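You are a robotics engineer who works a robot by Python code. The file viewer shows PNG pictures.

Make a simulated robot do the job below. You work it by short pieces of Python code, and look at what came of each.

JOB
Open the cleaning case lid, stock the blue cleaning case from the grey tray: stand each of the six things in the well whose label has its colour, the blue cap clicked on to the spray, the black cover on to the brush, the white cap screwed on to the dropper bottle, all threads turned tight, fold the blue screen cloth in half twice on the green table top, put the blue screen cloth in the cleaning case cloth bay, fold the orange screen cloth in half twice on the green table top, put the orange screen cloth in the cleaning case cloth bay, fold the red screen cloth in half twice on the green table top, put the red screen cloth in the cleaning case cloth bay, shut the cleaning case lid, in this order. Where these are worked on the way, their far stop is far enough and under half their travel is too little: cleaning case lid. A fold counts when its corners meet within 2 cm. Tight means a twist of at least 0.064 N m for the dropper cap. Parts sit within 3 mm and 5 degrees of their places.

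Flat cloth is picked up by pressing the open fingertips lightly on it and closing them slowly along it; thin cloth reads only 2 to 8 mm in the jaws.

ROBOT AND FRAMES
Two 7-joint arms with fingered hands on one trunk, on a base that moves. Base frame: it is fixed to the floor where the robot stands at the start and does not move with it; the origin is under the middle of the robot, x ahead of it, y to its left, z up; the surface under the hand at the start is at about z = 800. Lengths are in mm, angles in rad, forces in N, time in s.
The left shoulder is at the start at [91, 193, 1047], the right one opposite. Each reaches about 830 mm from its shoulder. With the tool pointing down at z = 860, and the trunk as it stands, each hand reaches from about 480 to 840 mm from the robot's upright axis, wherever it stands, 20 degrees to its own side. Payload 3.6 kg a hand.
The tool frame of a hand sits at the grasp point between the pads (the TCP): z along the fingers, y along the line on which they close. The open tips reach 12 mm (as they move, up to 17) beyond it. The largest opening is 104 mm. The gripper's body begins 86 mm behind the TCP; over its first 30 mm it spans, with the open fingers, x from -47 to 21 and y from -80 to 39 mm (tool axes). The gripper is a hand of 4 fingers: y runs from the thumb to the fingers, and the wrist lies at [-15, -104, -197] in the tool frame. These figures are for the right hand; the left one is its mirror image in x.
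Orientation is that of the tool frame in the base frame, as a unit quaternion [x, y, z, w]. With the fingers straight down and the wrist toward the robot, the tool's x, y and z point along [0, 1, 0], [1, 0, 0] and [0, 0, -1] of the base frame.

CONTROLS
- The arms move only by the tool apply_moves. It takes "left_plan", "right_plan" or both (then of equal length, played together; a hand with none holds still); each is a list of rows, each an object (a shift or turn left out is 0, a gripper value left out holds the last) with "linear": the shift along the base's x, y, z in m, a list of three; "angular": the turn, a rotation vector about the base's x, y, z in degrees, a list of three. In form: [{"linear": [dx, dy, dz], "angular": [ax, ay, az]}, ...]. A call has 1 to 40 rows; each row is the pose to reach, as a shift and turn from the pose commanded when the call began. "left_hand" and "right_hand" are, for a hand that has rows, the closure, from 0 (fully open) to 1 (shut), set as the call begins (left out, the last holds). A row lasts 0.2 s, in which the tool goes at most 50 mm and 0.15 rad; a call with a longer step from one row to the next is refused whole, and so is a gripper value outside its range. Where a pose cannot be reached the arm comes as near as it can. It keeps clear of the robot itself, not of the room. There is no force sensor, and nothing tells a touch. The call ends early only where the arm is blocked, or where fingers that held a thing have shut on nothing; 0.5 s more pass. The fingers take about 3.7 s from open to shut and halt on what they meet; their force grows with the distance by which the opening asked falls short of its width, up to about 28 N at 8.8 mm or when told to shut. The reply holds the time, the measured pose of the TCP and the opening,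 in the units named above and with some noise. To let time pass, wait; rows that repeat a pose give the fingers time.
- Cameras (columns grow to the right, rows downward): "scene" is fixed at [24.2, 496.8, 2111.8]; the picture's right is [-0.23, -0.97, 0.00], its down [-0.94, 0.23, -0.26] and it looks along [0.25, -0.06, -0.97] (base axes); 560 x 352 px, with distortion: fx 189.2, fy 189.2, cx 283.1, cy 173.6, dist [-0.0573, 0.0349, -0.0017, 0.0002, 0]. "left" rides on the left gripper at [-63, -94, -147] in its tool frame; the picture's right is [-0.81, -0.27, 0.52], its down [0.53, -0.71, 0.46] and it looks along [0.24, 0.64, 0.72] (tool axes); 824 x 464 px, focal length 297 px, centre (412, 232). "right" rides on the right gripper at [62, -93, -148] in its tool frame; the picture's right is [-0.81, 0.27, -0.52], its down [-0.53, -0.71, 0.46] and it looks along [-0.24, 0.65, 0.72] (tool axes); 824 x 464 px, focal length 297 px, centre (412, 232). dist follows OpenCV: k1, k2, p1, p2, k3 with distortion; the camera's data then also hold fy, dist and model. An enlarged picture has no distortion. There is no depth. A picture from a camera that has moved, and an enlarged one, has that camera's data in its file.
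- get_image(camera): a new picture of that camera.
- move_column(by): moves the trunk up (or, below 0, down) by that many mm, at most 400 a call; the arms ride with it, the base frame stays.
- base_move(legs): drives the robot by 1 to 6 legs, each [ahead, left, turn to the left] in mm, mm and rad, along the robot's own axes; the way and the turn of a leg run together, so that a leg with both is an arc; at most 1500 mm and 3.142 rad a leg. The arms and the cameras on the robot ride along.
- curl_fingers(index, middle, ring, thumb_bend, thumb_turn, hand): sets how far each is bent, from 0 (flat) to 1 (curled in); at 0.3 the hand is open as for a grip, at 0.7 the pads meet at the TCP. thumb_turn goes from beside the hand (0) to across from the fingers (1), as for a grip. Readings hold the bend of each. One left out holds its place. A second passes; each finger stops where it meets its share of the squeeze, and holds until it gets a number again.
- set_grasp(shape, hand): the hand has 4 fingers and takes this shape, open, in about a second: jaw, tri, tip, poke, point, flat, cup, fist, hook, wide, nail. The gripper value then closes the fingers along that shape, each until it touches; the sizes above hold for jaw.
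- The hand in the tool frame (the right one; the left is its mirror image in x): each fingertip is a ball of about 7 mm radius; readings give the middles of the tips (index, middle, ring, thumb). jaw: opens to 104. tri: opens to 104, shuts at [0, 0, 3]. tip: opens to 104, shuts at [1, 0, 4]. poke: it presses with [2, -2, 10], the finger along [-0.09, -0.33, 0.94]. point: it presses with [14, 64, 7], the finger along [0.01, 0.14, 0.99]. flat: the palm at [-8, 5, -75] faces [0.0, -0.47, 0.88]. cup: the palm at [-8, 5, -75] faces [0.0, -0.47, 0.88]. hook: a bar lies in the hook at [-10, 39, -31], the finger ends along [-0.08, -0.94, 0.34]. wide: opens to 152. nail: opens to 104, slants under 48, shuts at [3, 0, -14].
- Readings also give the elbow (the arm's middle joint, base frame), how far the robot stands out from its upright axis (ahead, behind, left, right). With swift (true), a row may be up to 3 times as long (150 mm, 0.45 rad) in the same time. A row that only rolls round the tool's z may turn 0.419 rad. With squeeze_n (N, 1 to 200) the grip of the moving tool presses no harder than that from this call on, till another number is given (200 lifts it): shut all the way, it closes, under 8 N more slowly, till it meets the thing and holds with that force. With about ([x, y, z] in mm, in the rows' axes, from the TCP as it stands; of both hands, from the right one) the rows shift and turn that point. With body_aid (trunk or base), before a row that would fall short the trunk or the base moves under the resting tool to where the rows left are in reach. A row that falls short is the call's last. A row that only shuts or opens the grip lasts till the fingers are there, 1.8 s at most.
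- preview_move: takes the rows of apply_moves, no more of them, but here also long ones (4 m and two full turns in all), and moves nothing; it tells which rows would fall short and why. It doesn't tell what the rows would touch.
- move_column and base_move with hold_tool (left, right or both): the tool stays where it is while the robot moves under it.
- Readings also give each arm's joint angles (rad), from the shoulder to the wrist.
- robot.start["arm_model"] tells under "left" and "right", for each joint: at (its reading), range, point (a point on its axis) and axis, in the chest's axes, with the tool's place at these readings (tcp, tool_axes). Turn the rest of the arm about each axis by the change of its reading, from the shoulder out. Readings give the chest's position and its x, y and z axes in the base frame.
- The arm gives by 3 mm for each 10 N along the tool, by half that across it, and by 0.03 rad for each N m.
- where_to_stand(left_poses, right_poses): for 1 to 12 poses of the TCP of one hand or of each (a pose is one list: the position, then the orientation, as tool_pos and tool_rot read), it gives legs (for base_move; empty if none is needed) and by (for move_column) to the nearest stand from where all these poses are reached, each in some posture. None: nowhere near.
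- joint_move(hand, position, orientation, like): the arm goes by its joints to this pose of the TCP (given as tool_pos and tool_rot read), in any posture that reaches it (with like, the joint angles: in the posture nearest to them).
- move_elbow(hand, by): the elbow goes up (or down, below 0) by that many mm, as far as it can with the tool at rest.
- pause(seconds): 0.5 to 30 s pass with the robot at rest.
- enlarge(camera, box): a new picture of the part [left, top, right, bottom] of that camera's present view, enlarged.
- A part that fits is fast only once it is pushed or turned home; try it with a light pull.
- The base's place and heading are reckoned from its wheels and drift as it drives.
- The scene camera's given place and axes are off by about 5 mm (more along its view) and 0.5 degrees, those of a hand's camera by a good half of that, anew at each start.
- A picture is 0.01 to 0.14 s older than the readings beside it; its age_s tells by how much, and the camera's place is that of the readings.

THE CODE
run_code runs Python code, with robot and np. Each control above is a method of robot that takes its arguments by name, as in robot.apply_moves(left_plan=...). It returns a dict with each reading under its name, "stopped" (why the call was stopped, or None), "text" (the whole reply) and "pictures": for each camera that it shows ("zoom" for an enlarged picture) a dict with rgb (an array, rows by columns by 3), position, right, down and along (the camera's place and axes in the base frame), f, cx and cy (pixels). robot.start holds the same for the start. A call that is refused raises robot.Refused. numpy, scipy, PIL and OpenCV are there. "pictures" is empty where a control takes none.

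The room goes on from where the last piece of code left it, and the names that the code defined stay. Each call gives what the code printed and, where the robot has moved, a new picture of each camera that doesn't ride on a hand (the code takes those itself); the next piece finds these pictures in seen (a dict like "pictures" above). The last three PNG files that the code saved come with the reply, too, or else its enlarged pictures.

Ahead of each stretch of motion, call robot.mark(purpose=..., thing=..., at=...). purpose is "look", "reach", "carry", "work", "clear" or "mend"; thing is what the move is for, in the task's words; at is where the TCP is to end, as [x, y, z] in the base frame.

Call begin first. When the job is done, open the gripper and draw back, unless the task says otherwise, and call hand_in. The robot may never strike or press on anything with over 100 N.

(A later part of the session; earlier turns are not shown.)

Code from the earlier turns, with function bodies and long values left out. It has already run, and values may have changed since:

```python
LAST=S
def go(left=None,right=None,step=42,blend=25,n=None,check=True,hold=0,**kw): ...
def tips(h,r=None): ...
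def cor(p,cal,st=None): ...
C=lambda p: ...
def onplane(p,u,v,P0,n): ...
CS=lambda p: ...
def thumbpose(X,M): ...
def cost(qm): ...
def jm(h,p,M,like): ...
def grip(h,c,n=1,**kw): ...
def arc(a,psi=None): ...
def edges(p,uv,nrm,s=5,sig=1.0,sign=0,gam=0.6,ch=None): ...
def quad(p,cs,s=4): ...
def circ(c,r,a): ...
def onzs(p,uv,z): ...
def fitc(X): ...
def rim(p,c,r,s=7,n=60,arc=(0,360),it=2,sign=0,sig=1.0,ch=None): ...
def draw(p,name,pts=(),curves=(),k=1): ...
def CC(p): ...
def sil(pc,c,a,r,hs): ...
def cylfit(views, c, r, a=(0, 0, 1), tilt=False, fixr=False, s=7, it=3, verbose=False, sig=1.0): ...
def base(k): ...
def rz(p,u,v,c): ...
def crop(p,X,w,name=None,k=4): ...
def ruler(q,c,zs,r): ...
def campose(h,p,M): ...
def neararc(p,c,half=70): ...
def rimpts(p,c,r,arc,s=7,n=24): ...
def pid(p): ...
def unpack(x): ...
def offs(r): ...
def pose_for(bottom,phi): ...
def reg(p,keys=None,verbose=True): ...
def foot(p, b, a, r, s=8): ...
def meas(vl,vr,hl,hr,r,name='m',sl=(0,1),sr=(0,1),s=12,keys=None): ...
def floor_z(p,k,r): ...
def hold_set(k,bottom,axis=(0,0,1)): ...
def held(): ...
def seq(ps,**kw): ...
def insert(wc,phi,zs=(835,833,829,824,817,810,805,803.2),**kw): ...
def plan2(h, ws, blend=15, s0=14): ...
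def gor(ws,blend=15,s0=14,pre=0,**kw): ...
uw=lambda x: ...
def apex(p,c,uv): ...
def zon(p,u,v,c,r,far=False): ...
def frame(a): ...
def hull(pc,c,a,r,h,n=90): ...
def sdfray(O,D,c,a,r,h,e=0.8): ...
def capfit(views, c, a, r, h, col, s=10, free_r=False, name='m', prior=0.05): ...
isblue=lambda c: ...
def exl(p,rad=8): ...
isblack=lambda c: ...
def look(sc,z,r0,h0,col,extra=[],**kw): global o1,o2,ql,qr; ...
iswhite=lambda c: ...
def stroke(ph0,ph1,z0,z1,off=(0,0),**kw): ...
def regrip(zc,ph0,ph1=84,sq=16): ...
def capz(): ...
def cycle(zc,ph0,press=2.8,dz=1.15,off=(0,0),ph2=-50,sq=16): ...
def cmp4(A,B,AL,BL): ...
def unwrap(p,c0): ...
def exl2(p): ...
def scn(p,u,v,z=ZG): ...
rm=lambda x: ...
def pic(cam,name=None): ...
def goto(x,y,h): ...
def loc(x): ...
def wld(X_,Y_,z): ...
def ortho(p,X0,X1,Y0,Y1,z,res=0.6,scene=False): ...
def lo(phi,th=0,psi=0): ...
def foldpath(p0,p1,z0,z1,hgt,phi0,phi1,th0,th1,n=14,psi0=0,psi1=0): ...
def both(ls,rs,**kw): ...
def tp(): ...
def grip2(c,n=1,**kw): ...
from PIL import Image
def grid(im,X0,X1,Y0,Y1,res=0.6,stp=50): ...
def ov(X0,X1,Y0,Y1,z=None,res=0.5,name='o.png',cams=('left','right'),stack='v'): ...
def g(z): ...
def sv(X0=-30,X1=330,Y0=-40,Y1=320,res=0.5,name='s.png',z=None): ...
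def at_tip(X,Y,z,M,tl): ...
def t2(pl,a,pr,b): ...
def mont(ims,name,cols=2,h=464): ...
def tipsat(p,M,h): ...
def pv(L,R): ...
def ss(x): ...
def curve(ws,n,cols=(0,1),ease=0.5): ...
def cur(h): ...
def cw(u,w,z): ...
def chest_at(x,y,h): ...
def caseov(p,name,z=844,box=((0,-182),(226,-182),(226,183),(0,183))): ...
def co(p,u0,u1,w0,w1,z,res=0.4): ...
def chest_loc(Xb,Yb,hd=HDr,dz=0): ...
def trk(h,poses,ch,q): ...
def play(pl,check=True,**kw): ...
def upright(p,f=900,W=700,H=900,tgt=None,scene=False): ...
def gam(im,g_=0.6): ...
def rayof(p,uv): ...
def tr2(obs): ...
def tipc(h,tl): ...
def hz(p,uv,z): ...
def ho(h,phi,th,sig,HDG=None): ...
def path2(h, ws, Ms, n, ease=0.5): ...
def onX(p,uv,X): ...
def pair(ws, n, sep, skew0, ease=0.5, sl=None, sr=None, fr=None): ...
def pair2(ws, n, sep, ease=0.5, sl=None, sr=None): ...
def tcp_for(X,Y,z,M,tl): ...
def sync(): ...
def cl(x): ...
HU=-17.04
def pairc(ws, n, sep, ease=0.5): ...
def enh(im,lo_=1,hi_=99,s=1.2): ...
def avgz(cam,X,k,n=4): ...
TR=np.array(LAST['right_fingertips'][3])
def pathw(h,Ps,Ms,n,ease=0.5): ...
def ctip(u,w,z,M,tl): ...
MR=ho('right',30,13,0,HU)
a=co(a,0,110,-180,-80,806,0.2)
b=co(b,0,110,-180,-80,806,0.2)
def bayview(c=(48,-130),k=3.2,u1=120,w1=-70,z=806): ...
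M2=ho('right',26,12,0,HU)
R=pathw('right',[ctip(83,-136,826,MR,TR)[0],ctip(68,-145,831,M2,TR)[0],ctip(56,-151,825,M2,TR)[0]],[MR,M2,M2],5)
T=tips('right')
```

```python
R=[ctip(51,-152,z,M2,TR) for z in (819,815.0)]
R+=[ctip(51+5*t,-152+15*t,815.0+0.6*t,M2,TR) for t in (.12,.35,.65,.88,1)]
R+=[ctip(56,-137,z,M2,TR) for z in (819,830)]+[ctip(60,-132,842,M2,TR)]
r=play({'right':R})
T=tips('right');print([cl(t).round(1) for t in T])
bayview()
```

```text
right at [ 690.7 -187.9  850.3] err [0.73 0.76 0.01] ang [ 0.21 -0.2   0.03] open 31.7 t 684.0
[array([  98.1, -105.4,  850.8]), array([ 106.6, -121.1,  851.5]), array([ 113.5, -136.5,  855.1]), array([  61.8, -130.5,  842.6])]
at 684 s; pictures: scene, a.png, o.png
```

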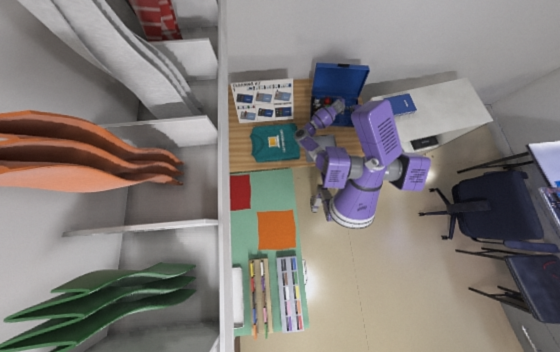

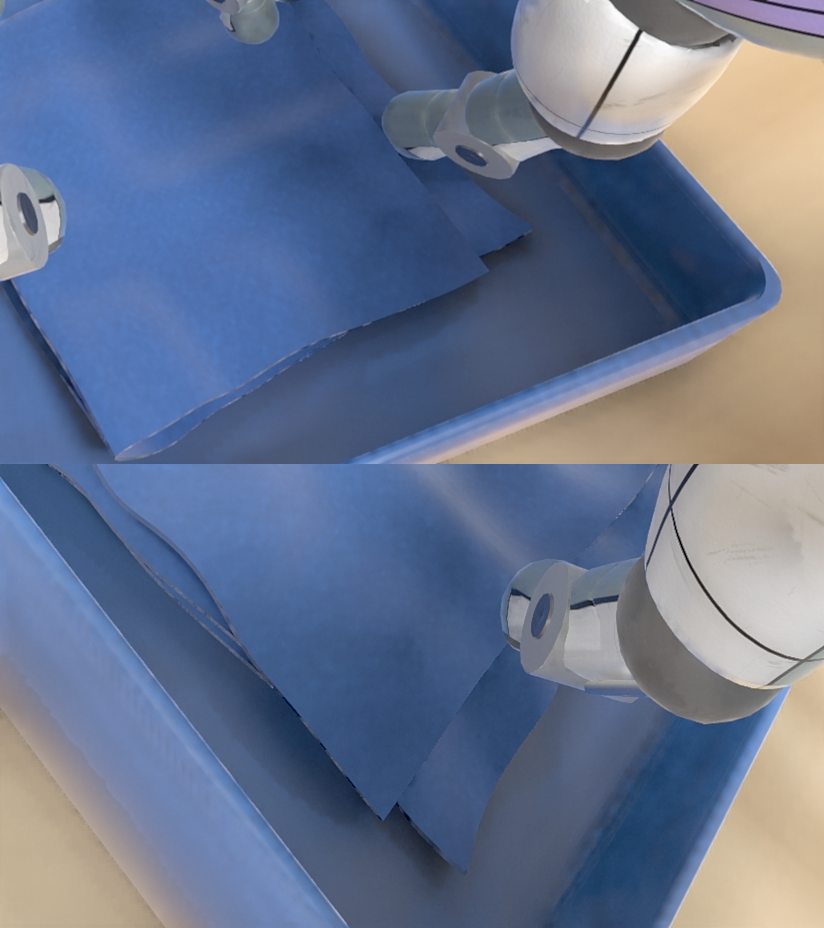

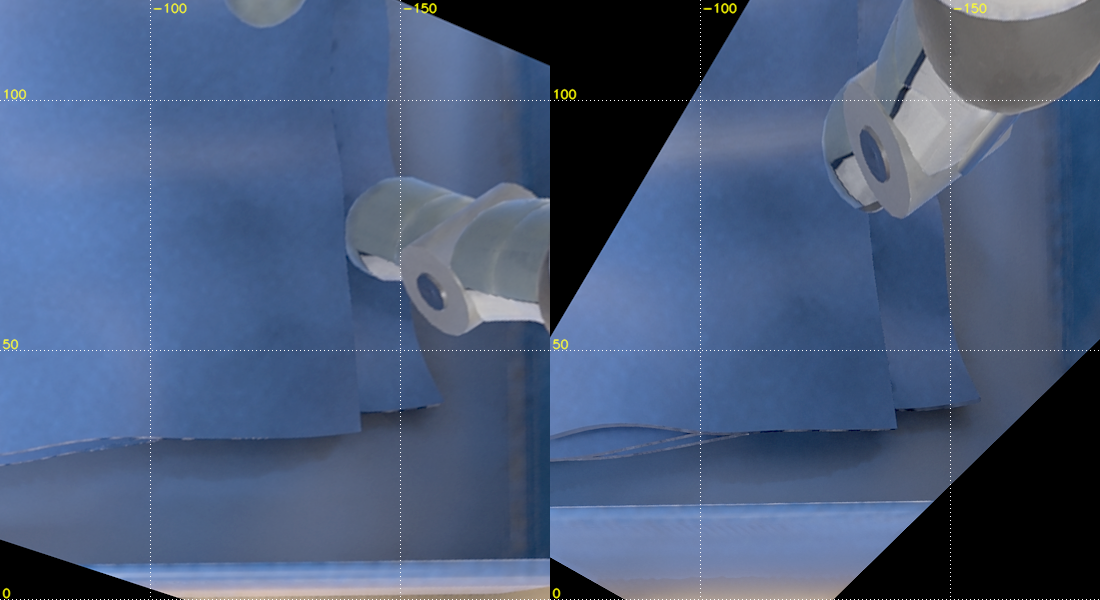

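```python
M3=ho('right',34,10,0,HU)
R=pathw('right',[ctip(50,-146,834,M3,TR)[0],ctip(46,-150,823,M3,TR)[0]],[M3,M3],4)
R+=[ctip(46,-150,z,M3,TR) for z in (818,815.0)]
R+=[ctip(46+6*t,-150+30*t,815.0+0.8*min(1,2*t),M3,TR) for t in (.06,.18,.36,.55,.75,.91,1)]
r=play({'right':R})
T=tips('right');print([cl(t).round(1) for t in T])
bayview(c=(55,-110),k=2.6,w1=-50)
```

```text
right at [ 686.2 -171.3  823. ] err [ 0.82  0.38 -0.3 ] ang [ 0.29 -0.21 -0.29] open 32.0 t 686.8
[array([ 86.7, -88.6, 822.7]), array([  97.3, -103.1,  823.4]), array([ 106.2, -117.3,  827. ]), array([  53.9, -118.6,  816.1])]
at 687 s; pictures: scene, a.png, o.png
```

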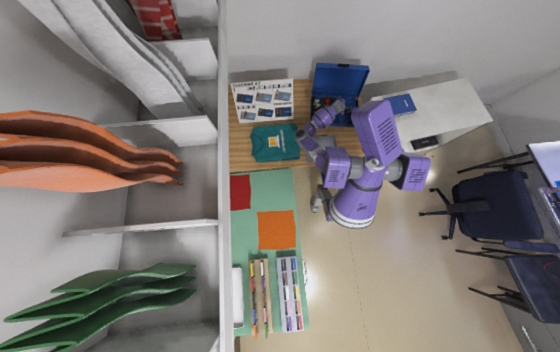

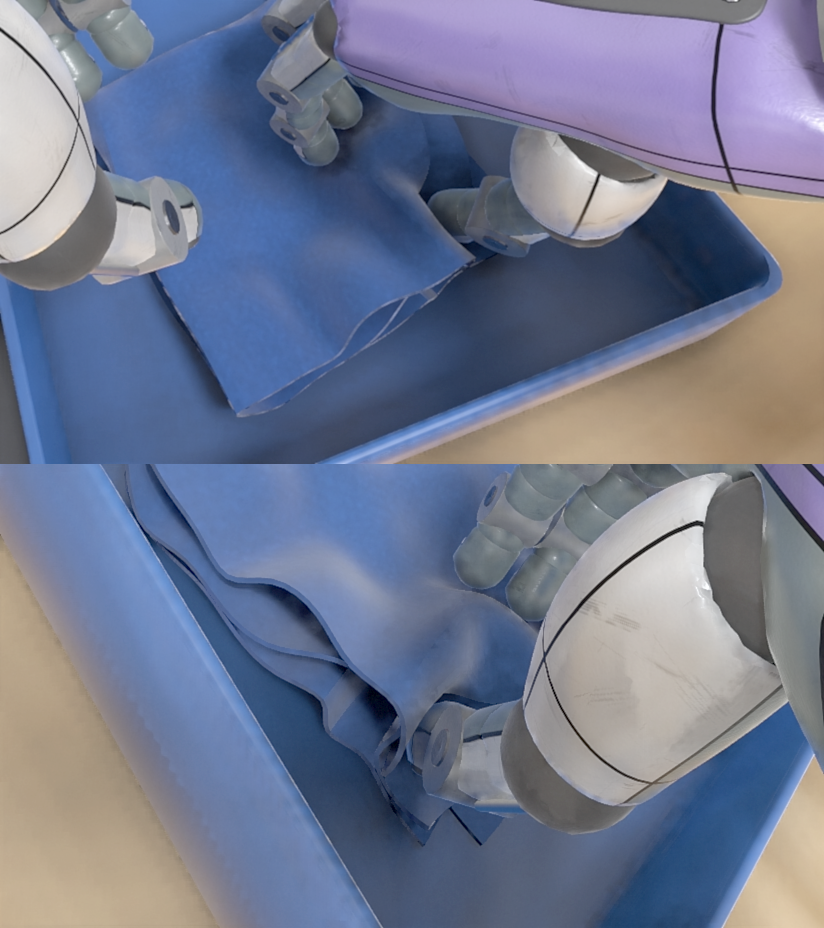

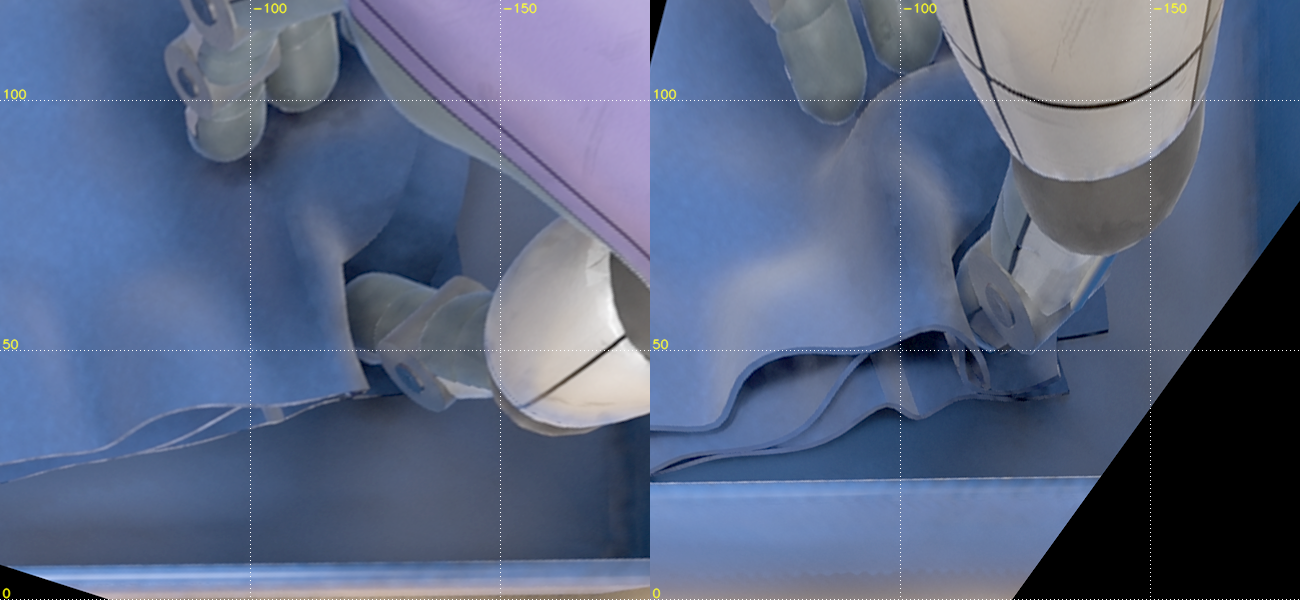

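```python
R=[ctip(52+3*t,-120-9*t,815.8,M3,TR) for t in (.3,.7,1)]
R+=[ctip(55,-129,z,M3,TR) for z in (820,831)]+[ctip(62,-126,846,M3,TR)]
r=play({'right':R})
bayview(c=(55,-125),k=3.2,w1=-60)
```

```text
right at [ 693.7 -180.5  854.1] err [ 0.52 -0.15  0.6 ] ang [ 0.38 -0.27 -0.28] open 32.0 t 688.6
at 689 s; pictures: scene, a.png, o.png
```

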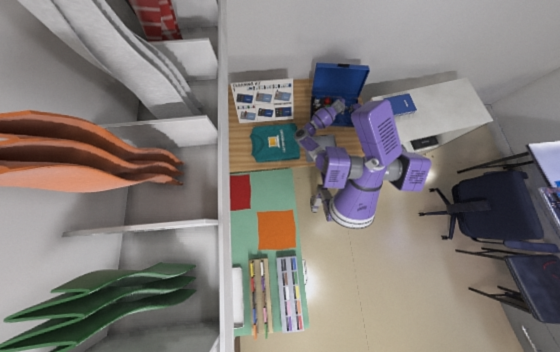

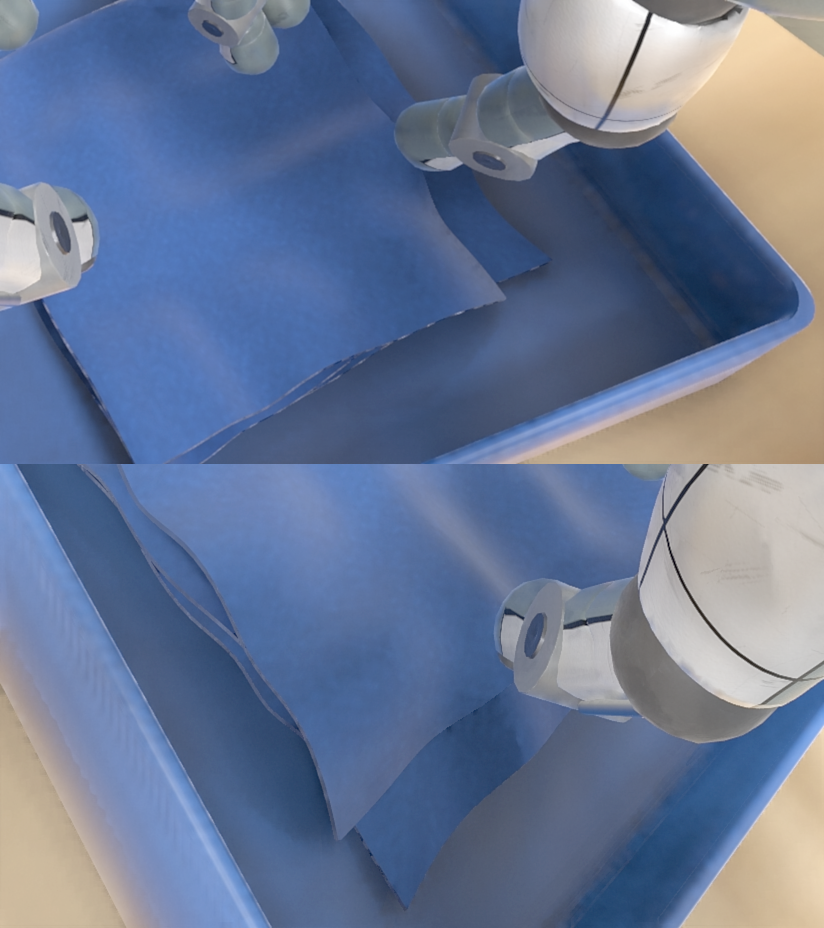

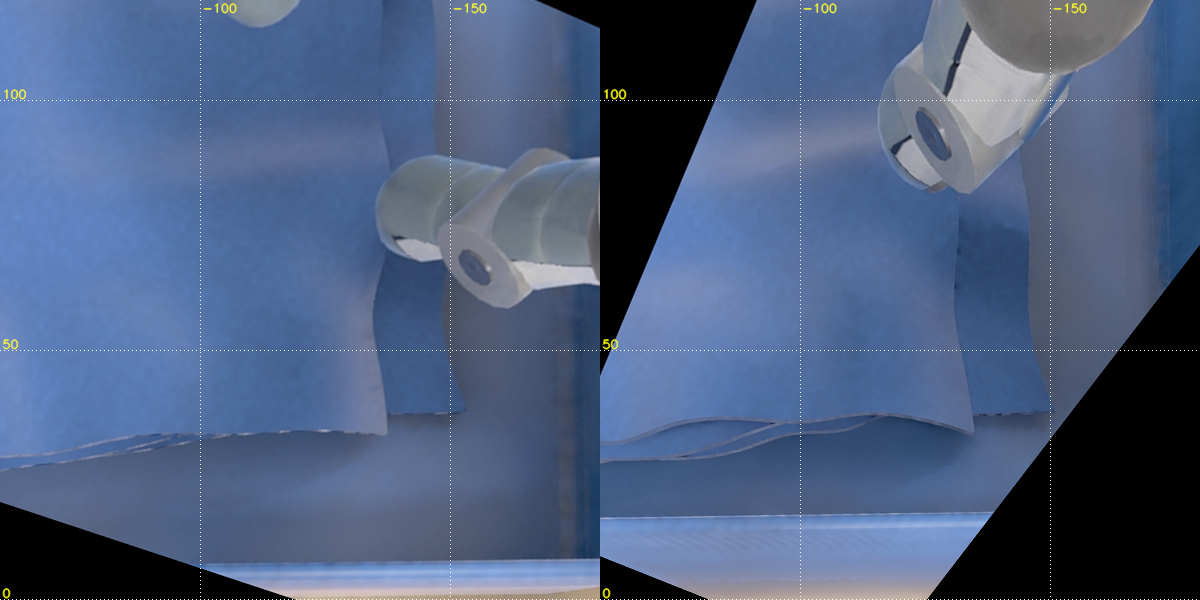

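```python
R=pathw('right',[ctip(52,-122,834,M3,TR)[0],ctip(48,-121,824,M3,TR)[0]],[M3,M3],3)
R+=[ctip(48,-121,z,M3,TR) for z in (819,816.1)]
R+=[ctip(48+22*t,-121-5*t,816.1,M3,TR) for t in (.08,.25,.5,.75,.92,1)]
R+=[ctip(70,-126,z,M3,TR) for z in (820,831)]+[ctip(72,-126,848,M3,TR)]
r=play({'right':R})
bayview(c=(55,-125),k=3.2,w1=-60)
```

```text
right at [ 702.8 -182.5  855.2] err [ 0.06  0.78 -0.3 ] ang [ 0.28 -0.21 -0.2 ] open 32.0 t 691.7
at 692 s; pictures: scene, a.png, o.png
```

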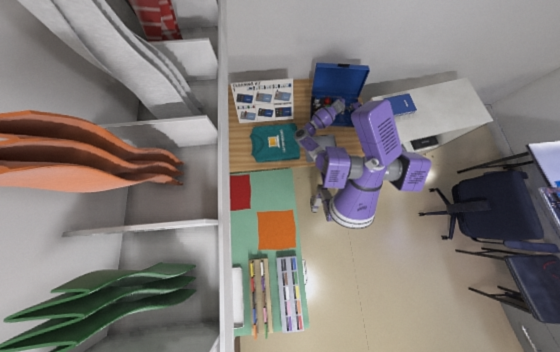

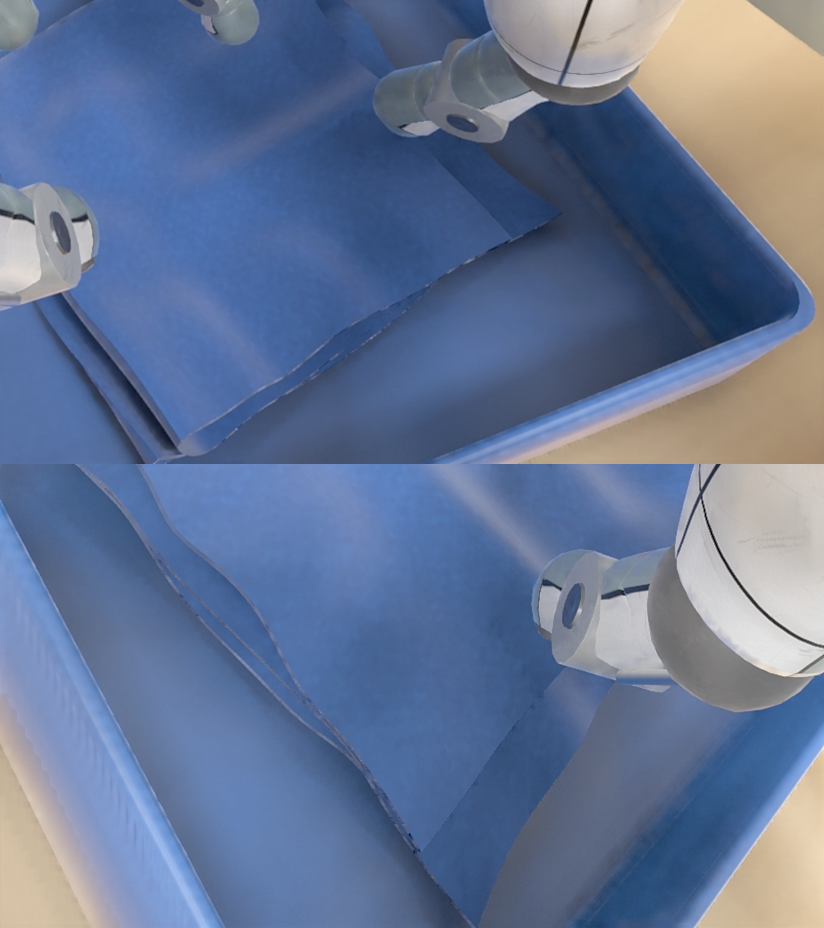

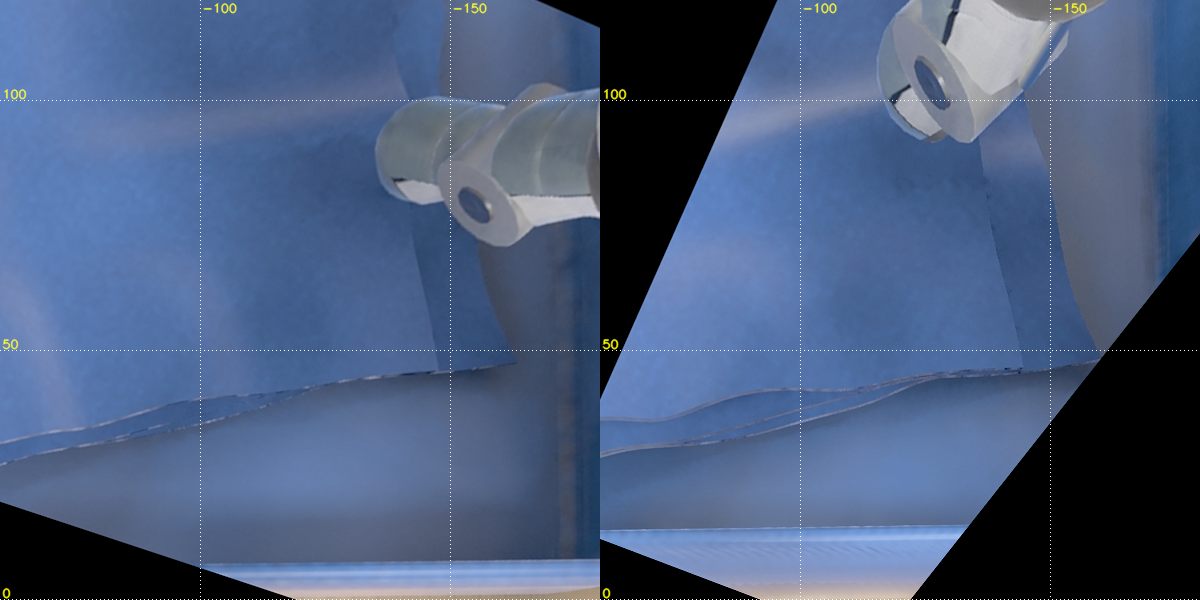

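```python
M4=ho('right',18,10,0,HU)
R=pathw('right',[ctip(58,-116,836,M4,TR)[0],ctip(54,-112,824,M4,TR)[0]],[M4,M4],4)
R+=[ctip(54,-112,z,M4,TR) for z in (819,816.4)]
R+=[ctip(54+3*t,-112+17*t,816.4,M4,TR) for t in (.08,.25,.5,.75,.92,1)]
R+=[ctip(57,-95,z,M4,TR) for z in (820,831)]+[ctip(62,-105,850,M4,TR),ctip(66,-122,866,M4,TR)]
L=pathw('left',[cw(70,-8,930)],[ho('left',0,0,22,HU)],6);L+=[L[-1]]*(len(R)-len(L))
r=both(L,R)
pl_=avgz('left',cw(70,-90,806),2.2,3);pr_=avgz('right',cw(70,-90,806),1.8,3)
a=co(pl_,0,180,-180,10,806,0.33);b=co(pr_,0,180,-180,10,806,0.33)
Image.fromarray(gam(np.hstack([a,b]),.6)).save('o.png')
mont([gam(pl_['rgb'],.7),gam(pr_['rgb'],.6)],'a.png',cols=1)
```

```text
left at [712.7 -77.1 930.3] err [-0.78 -0.44  0.3 ] ang [ 0.23 -0.02  0.05] open 31.2 t 695.2
right at [ 699.5 -184.3  873.1] err [ 0.3 -0.3 -0.4] ang [ 0.09 -0.22 -0.06] open 32.0 t 695.2
at 695 s; pictures: scene, o.png, a.png
```

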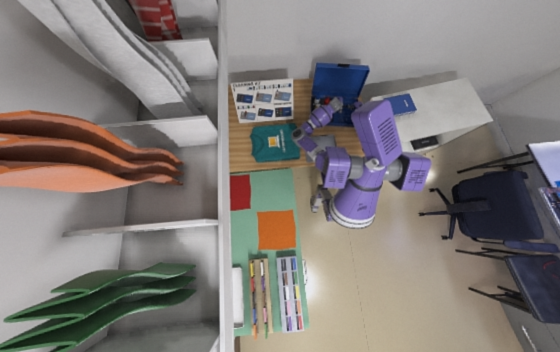

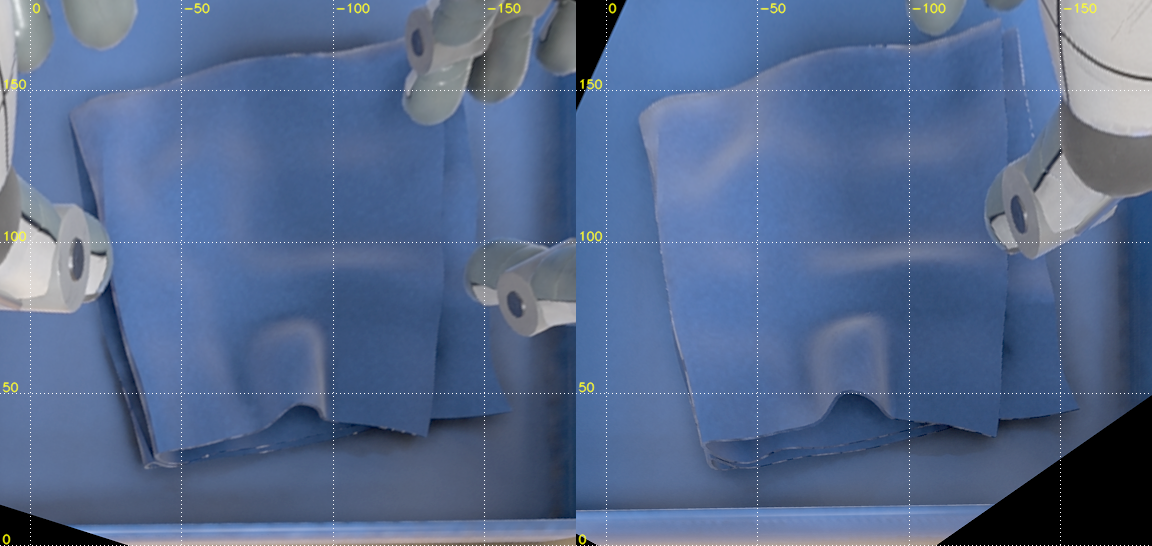

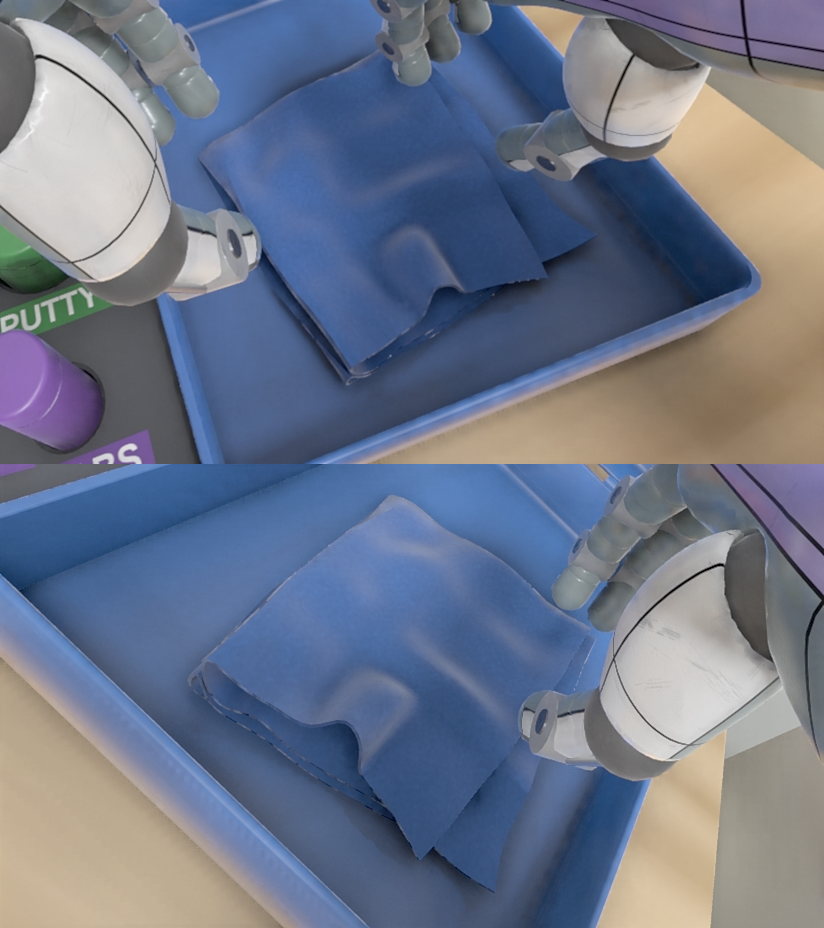

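```python
R=pathw('right',[ctip(54,-118,840,M4,TR)[0],ctip(50,-118,824,M4,TR)[0]],[M4,M4],4)
R+=[ctip(50,-118,z,M4,TR) for z in (819.5,816.8)]
R+=[ctip(50+10*t,-118-13*t,816.8,M4,TR) for t in (.1,.3,.55,.8,1)]
R+=[ctip(60,-131,z,M4,TR) for z in (820,831)]+[ctip(64,-128,850,M4,TR),ctip(68,-124,866,M4,TR)]
r=play({'right':R})
def bay2(z=806):
    pl_=avgz('left',cw(70,-90,806),2.2,3);pr_=avgz('right',cw(70,-90,806),1.8,3)
    a=co(pl_,0,180,-180,10,z,0.33);b=co(pr_,0,180,-180,10,z,0.33)
    Image.fromarray(gam(np.hstack([a,b]),.6)).save('o.png')
    a=avgz('left',cw(48,-135,806),5,3);b=avgz('right',cw(48,-130,806),4,3)
    mont([gam(a['rgb'],.7),gam(b['rgb'],.6)],'a.png',cols=1)
bay2()
```

```text
right at [ 700.6 -186.5  873.1] err [ 0.08 -0.   -0.4 ] ang [ 0.01 -0.15 -0.15] open 31.7 t 698.6
at 699 s; pictures: scene, o.png, a.png
```

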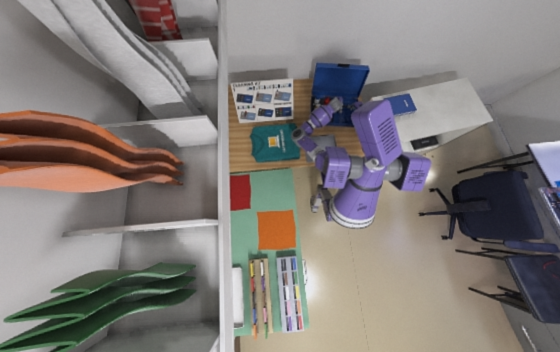

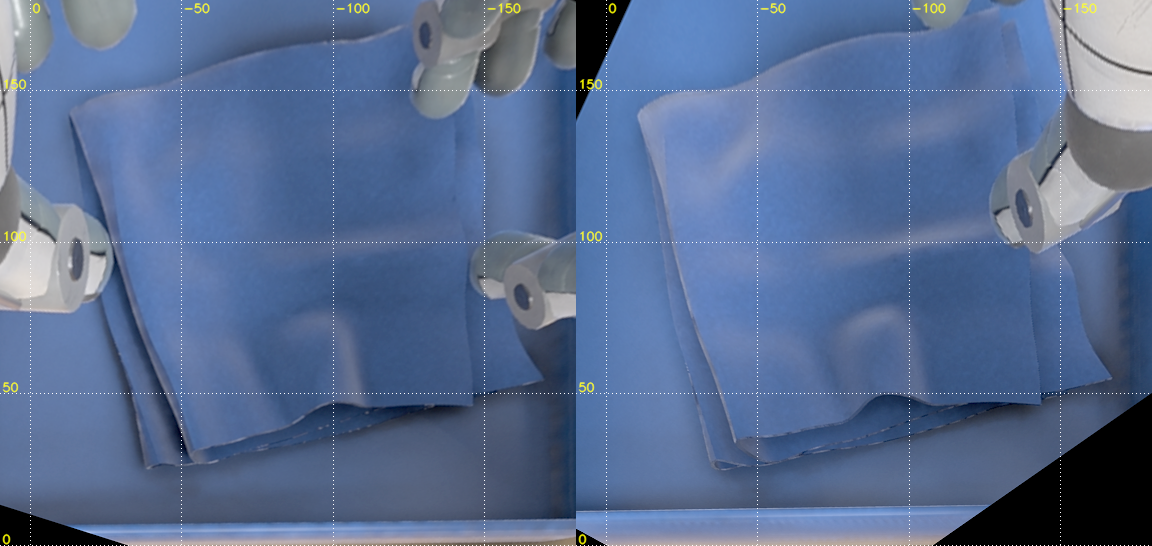

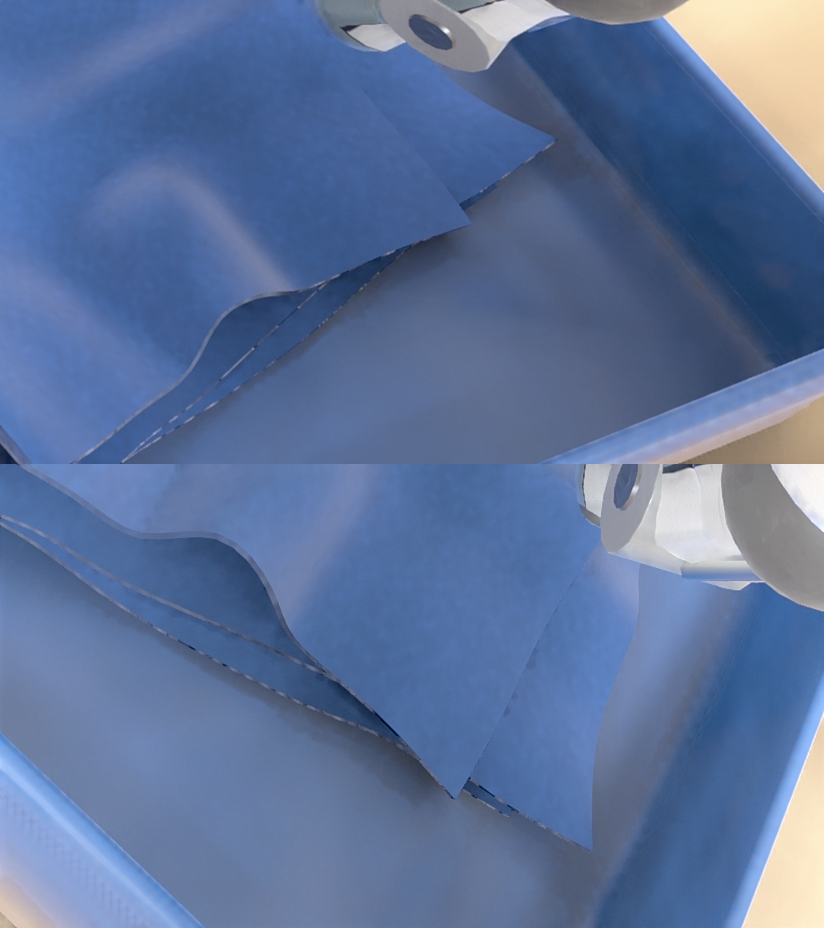

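```python
TL=np.array(LAST['left_fingertips'][3])
M5=ho('left',0,10,12,HU)
L=pathw('left',[ctip(50,-40,885,M5,TL)[0],ctip(48,-58,845,M5,TL)[0],ctip(48,-60,827,M5,TL)[0]],[M5,M5,M5],8)
L+=[ctip(48,-60,z,M5,TL) for z in (820.5,817.2)]
L+=[ctip(48+2*t,-60+14*t,817.2,M5,TL) for t in (.1,.3,.55,.8,1)]
L+=[ctip(50,-46,z,M5,TL) for z in (821,833)]+[ctip(52,-46,855,M5,TL),ctip(54,-44,878,M5,TL)]
R=pathw('right',[cw(88,-150,890)],[ho('right',18,5,12,HU)],5);R+=[R[-1]]*(len(L)-len(R))
r=both(L,R)
bay2()
```

```text
left at [ 708.5 -112.1  884.9] err [-0.51 -0.43 -0.35] ang [-0.04  0.37 -0.02] open 30.9 t 702.9
right at [ 689.5 -217.4  890.2] err [0.41 0.3  0.2 ] ang [-0.09 -0.06 -0.11] open 31.7 t 702.9
at 703 s; pictures: scene, o.png, a.png
```

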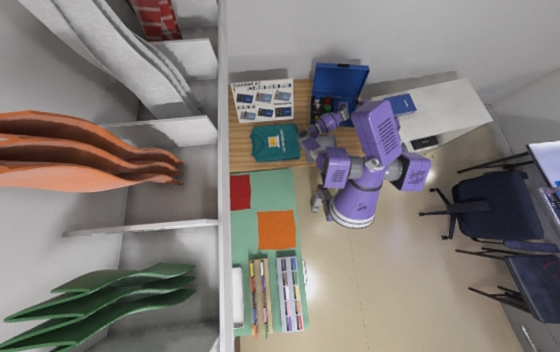

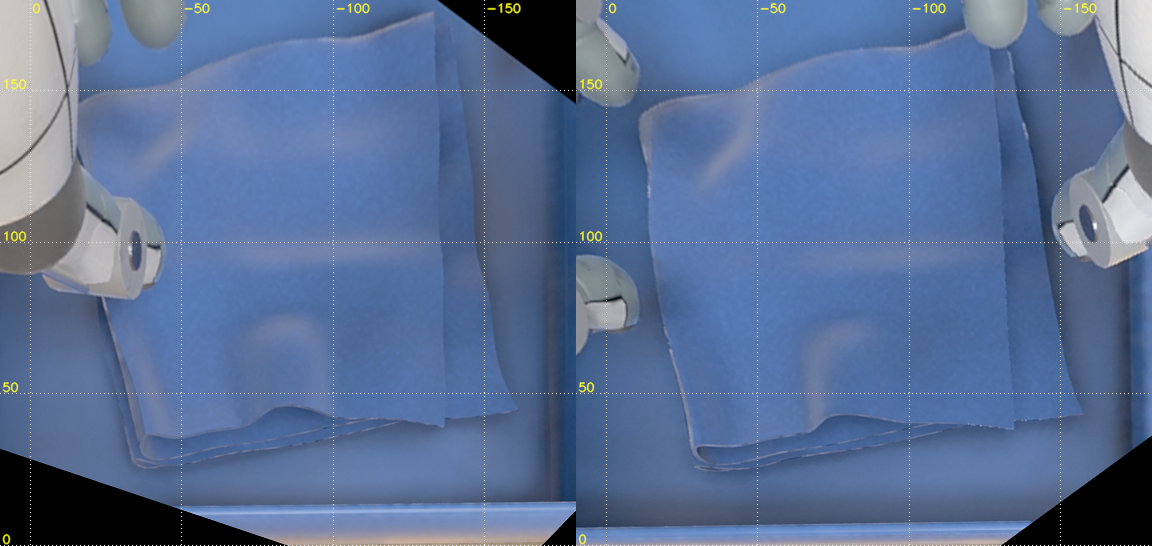

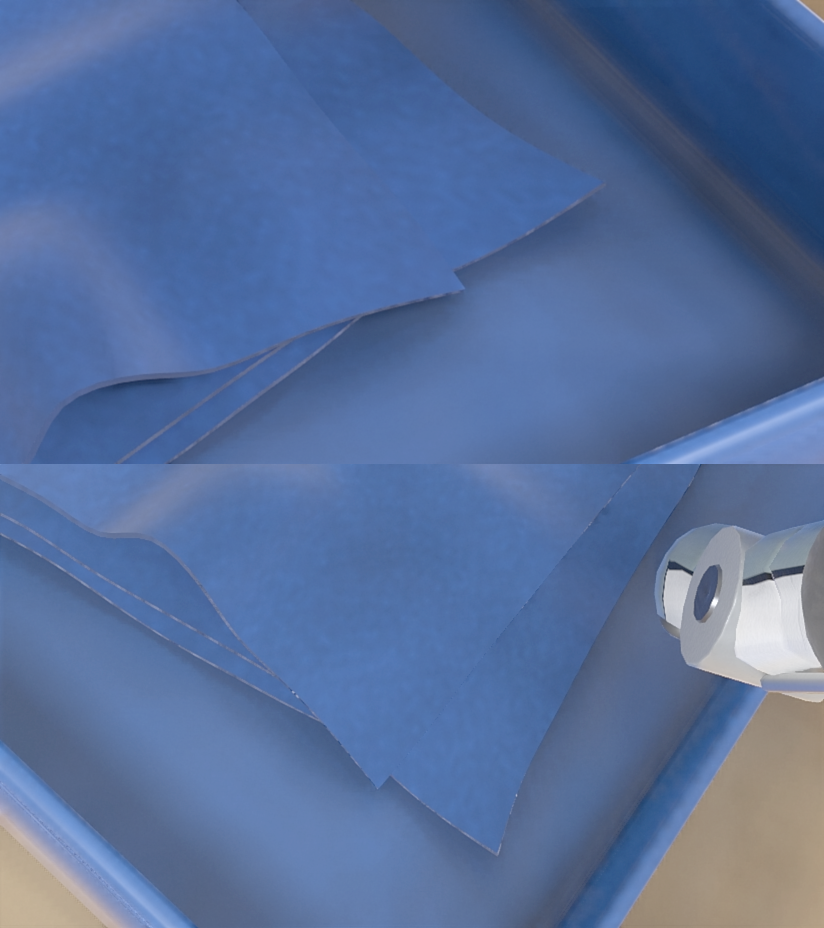

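```python
L=pathw('left',[ctip(48,-72,850,M5,TL)[0],ctip(47,-83,829,M5,TL)[0]],[M5,M5],6)
L+=[ctip(47,-83,z,M5,TL) for z in (822,818,816.4,816.4)]
L+=[ctip(47+17*t,-83+2*t,816.6,M5,TL) for t in (.1,.3,.55,.8,1)]
L+=[ctip(64,-81,z,M5,TL) for z in (821,833)]+[ctip(60,-68,855,M5,TL),ctip(56,-50,872,M5,TL)]
r=play({'left':L})
bay2()
```

```text
left at [ 708.3 -117.9  879. ] err [-0.86  0.09 -0.25] ang [-0.12 -0.12 -0.05] open 30.2 t 707.2
at 707 s; pictures: scene, o.png, a.png
```

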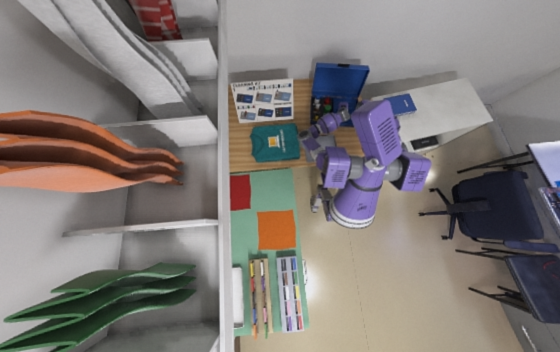

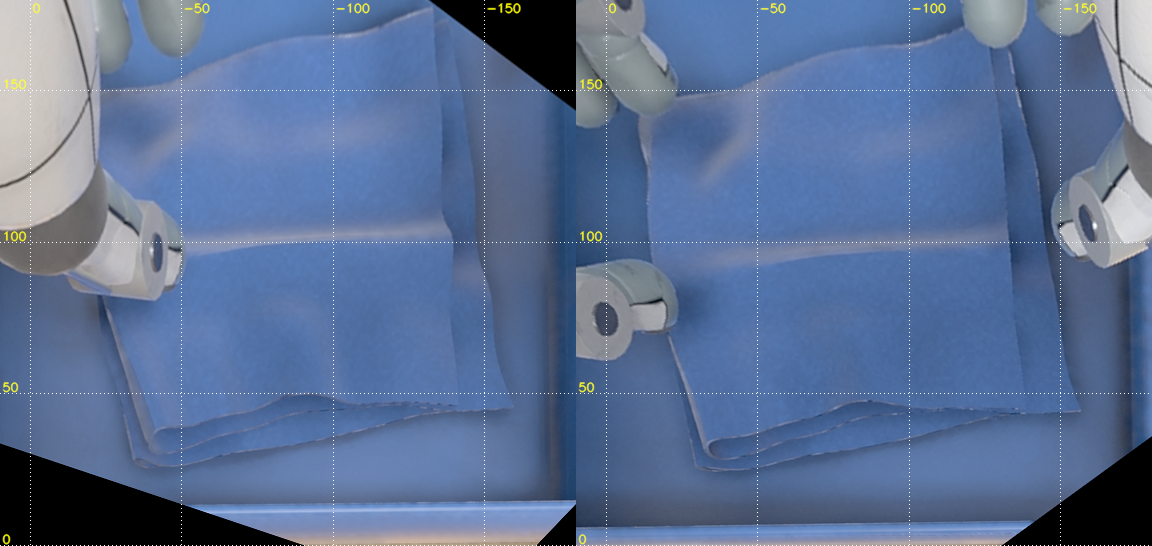

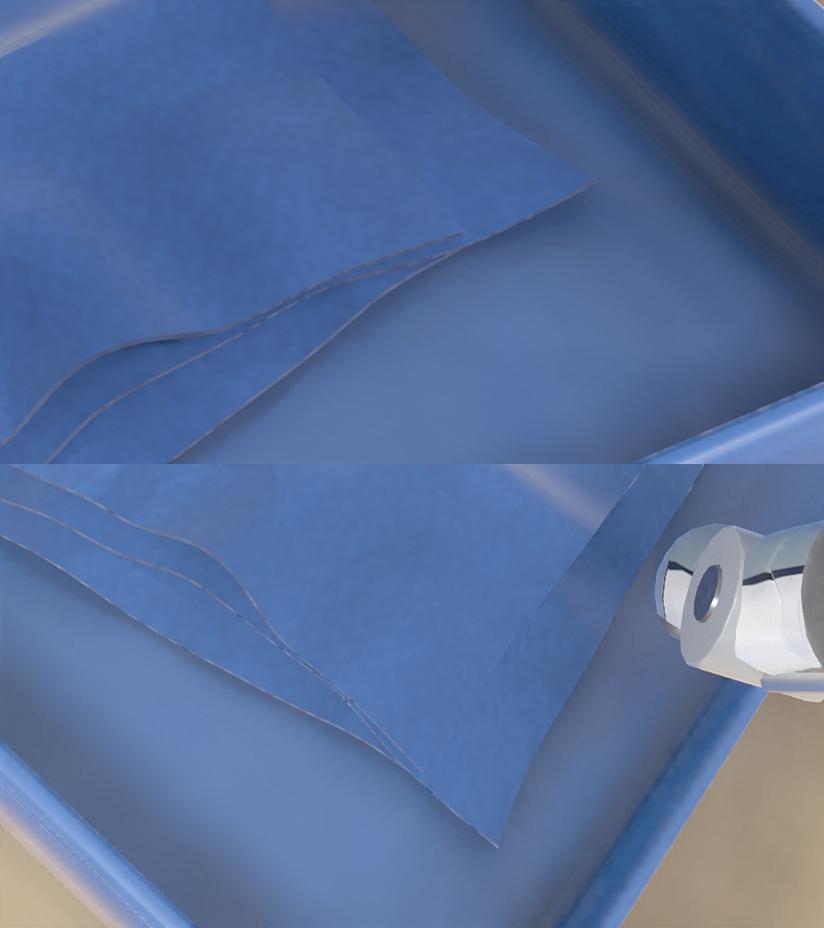

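```python
TR=np.array(LAST['right_fingertips'][3])
R=pathw('right',[ctip(56,-150,850,M3,TR)[0],ctip(51,-151,824,M3,TR)[0]],[M3,M3],6)
R+=[ctip(51,-151,z,M3,TR) for z in (818.5,815.2)]
R+=[ctip(51+17*t,-151+19*t,815.2+0.8*t,M3,TR) for t in (.08,.25,.5,.75,.92,1)]
L=pathw('left',[cw(70,-8,930)],[ho('left',0,0,22,HU)],5);L+=[L[-1]]*(len(R)-len(L))
r=both(L,R)
bayview(c=(58,-135),k=4,w1=-80)
```

```text
left at [712.9 -76.8 930.6] err [-0.58 -0.14  0.6 ] ang [ 0.07 -0.03 -0.11] open 30.2 t 710.4
right at [ 696.7 -187.6  823.4] err [0.25 0.46 0.34] ang [0.11 0.17 0.12] open 31.7 t 710.4
at 710 s; pictures: scene, a.png, o.png
```

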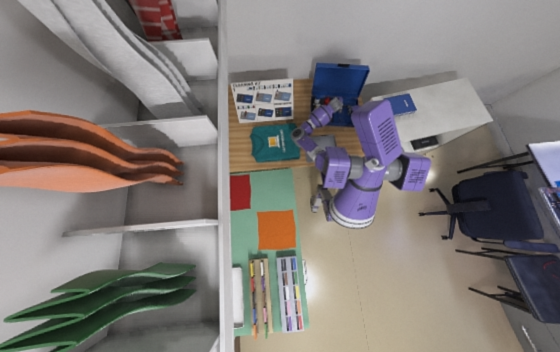

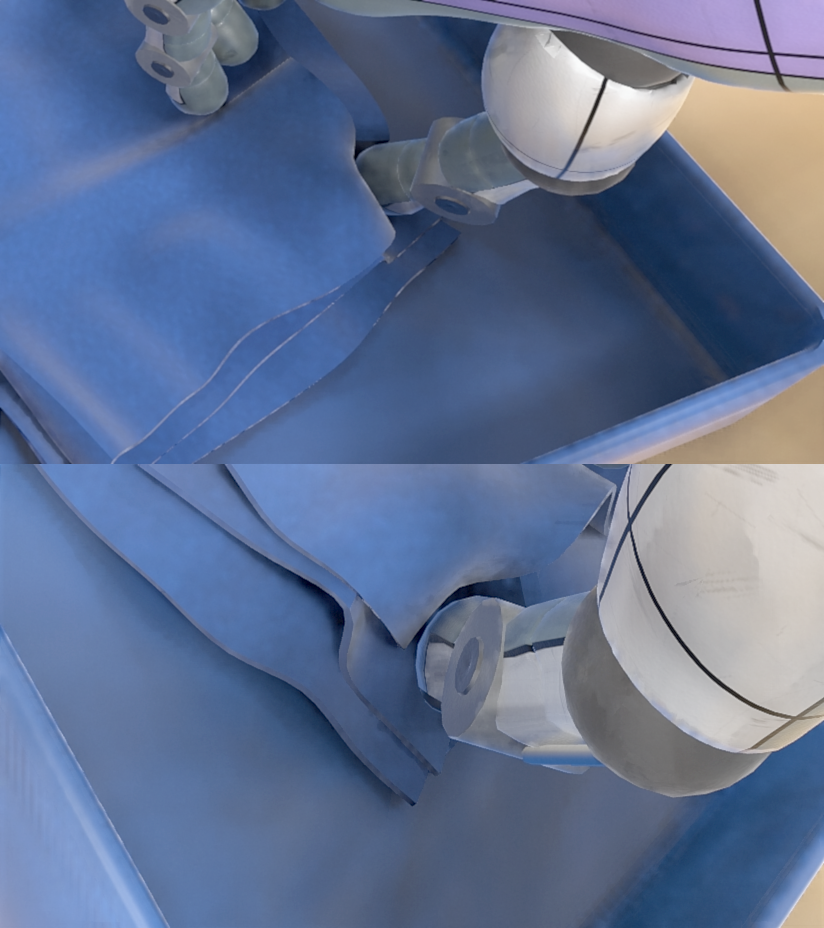

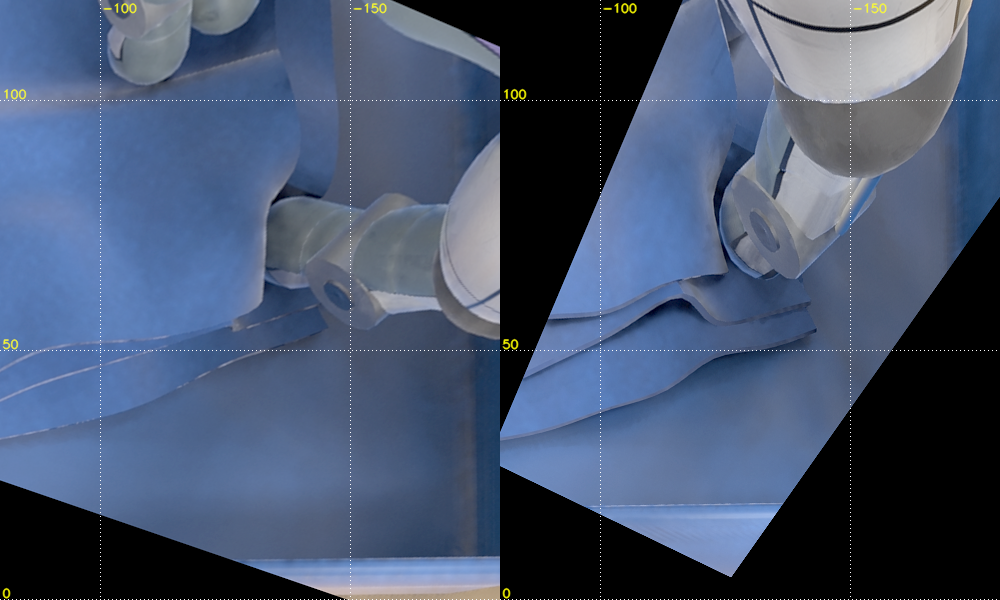

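```python
robot.mark(purpose='clear',thing='blue screen cloth',at=cw(88,-140,885).tolist())
R=[ctip(68,-132,z,M3,TR) for z in (820,832)]+[ctip(68,-134,852,M3,TR),ctip(68,-138,872,M3,TR)]
r=play({'right':R})
bay2()
```

```text
right at [ 694.3 -193.5  879. ] err [-0.4   0.29 -0.06] ang [ 0.13  0.17 -0.04] open 31.2 t 711.7
at 712 s; pictures: scene, o.png, a.png
```

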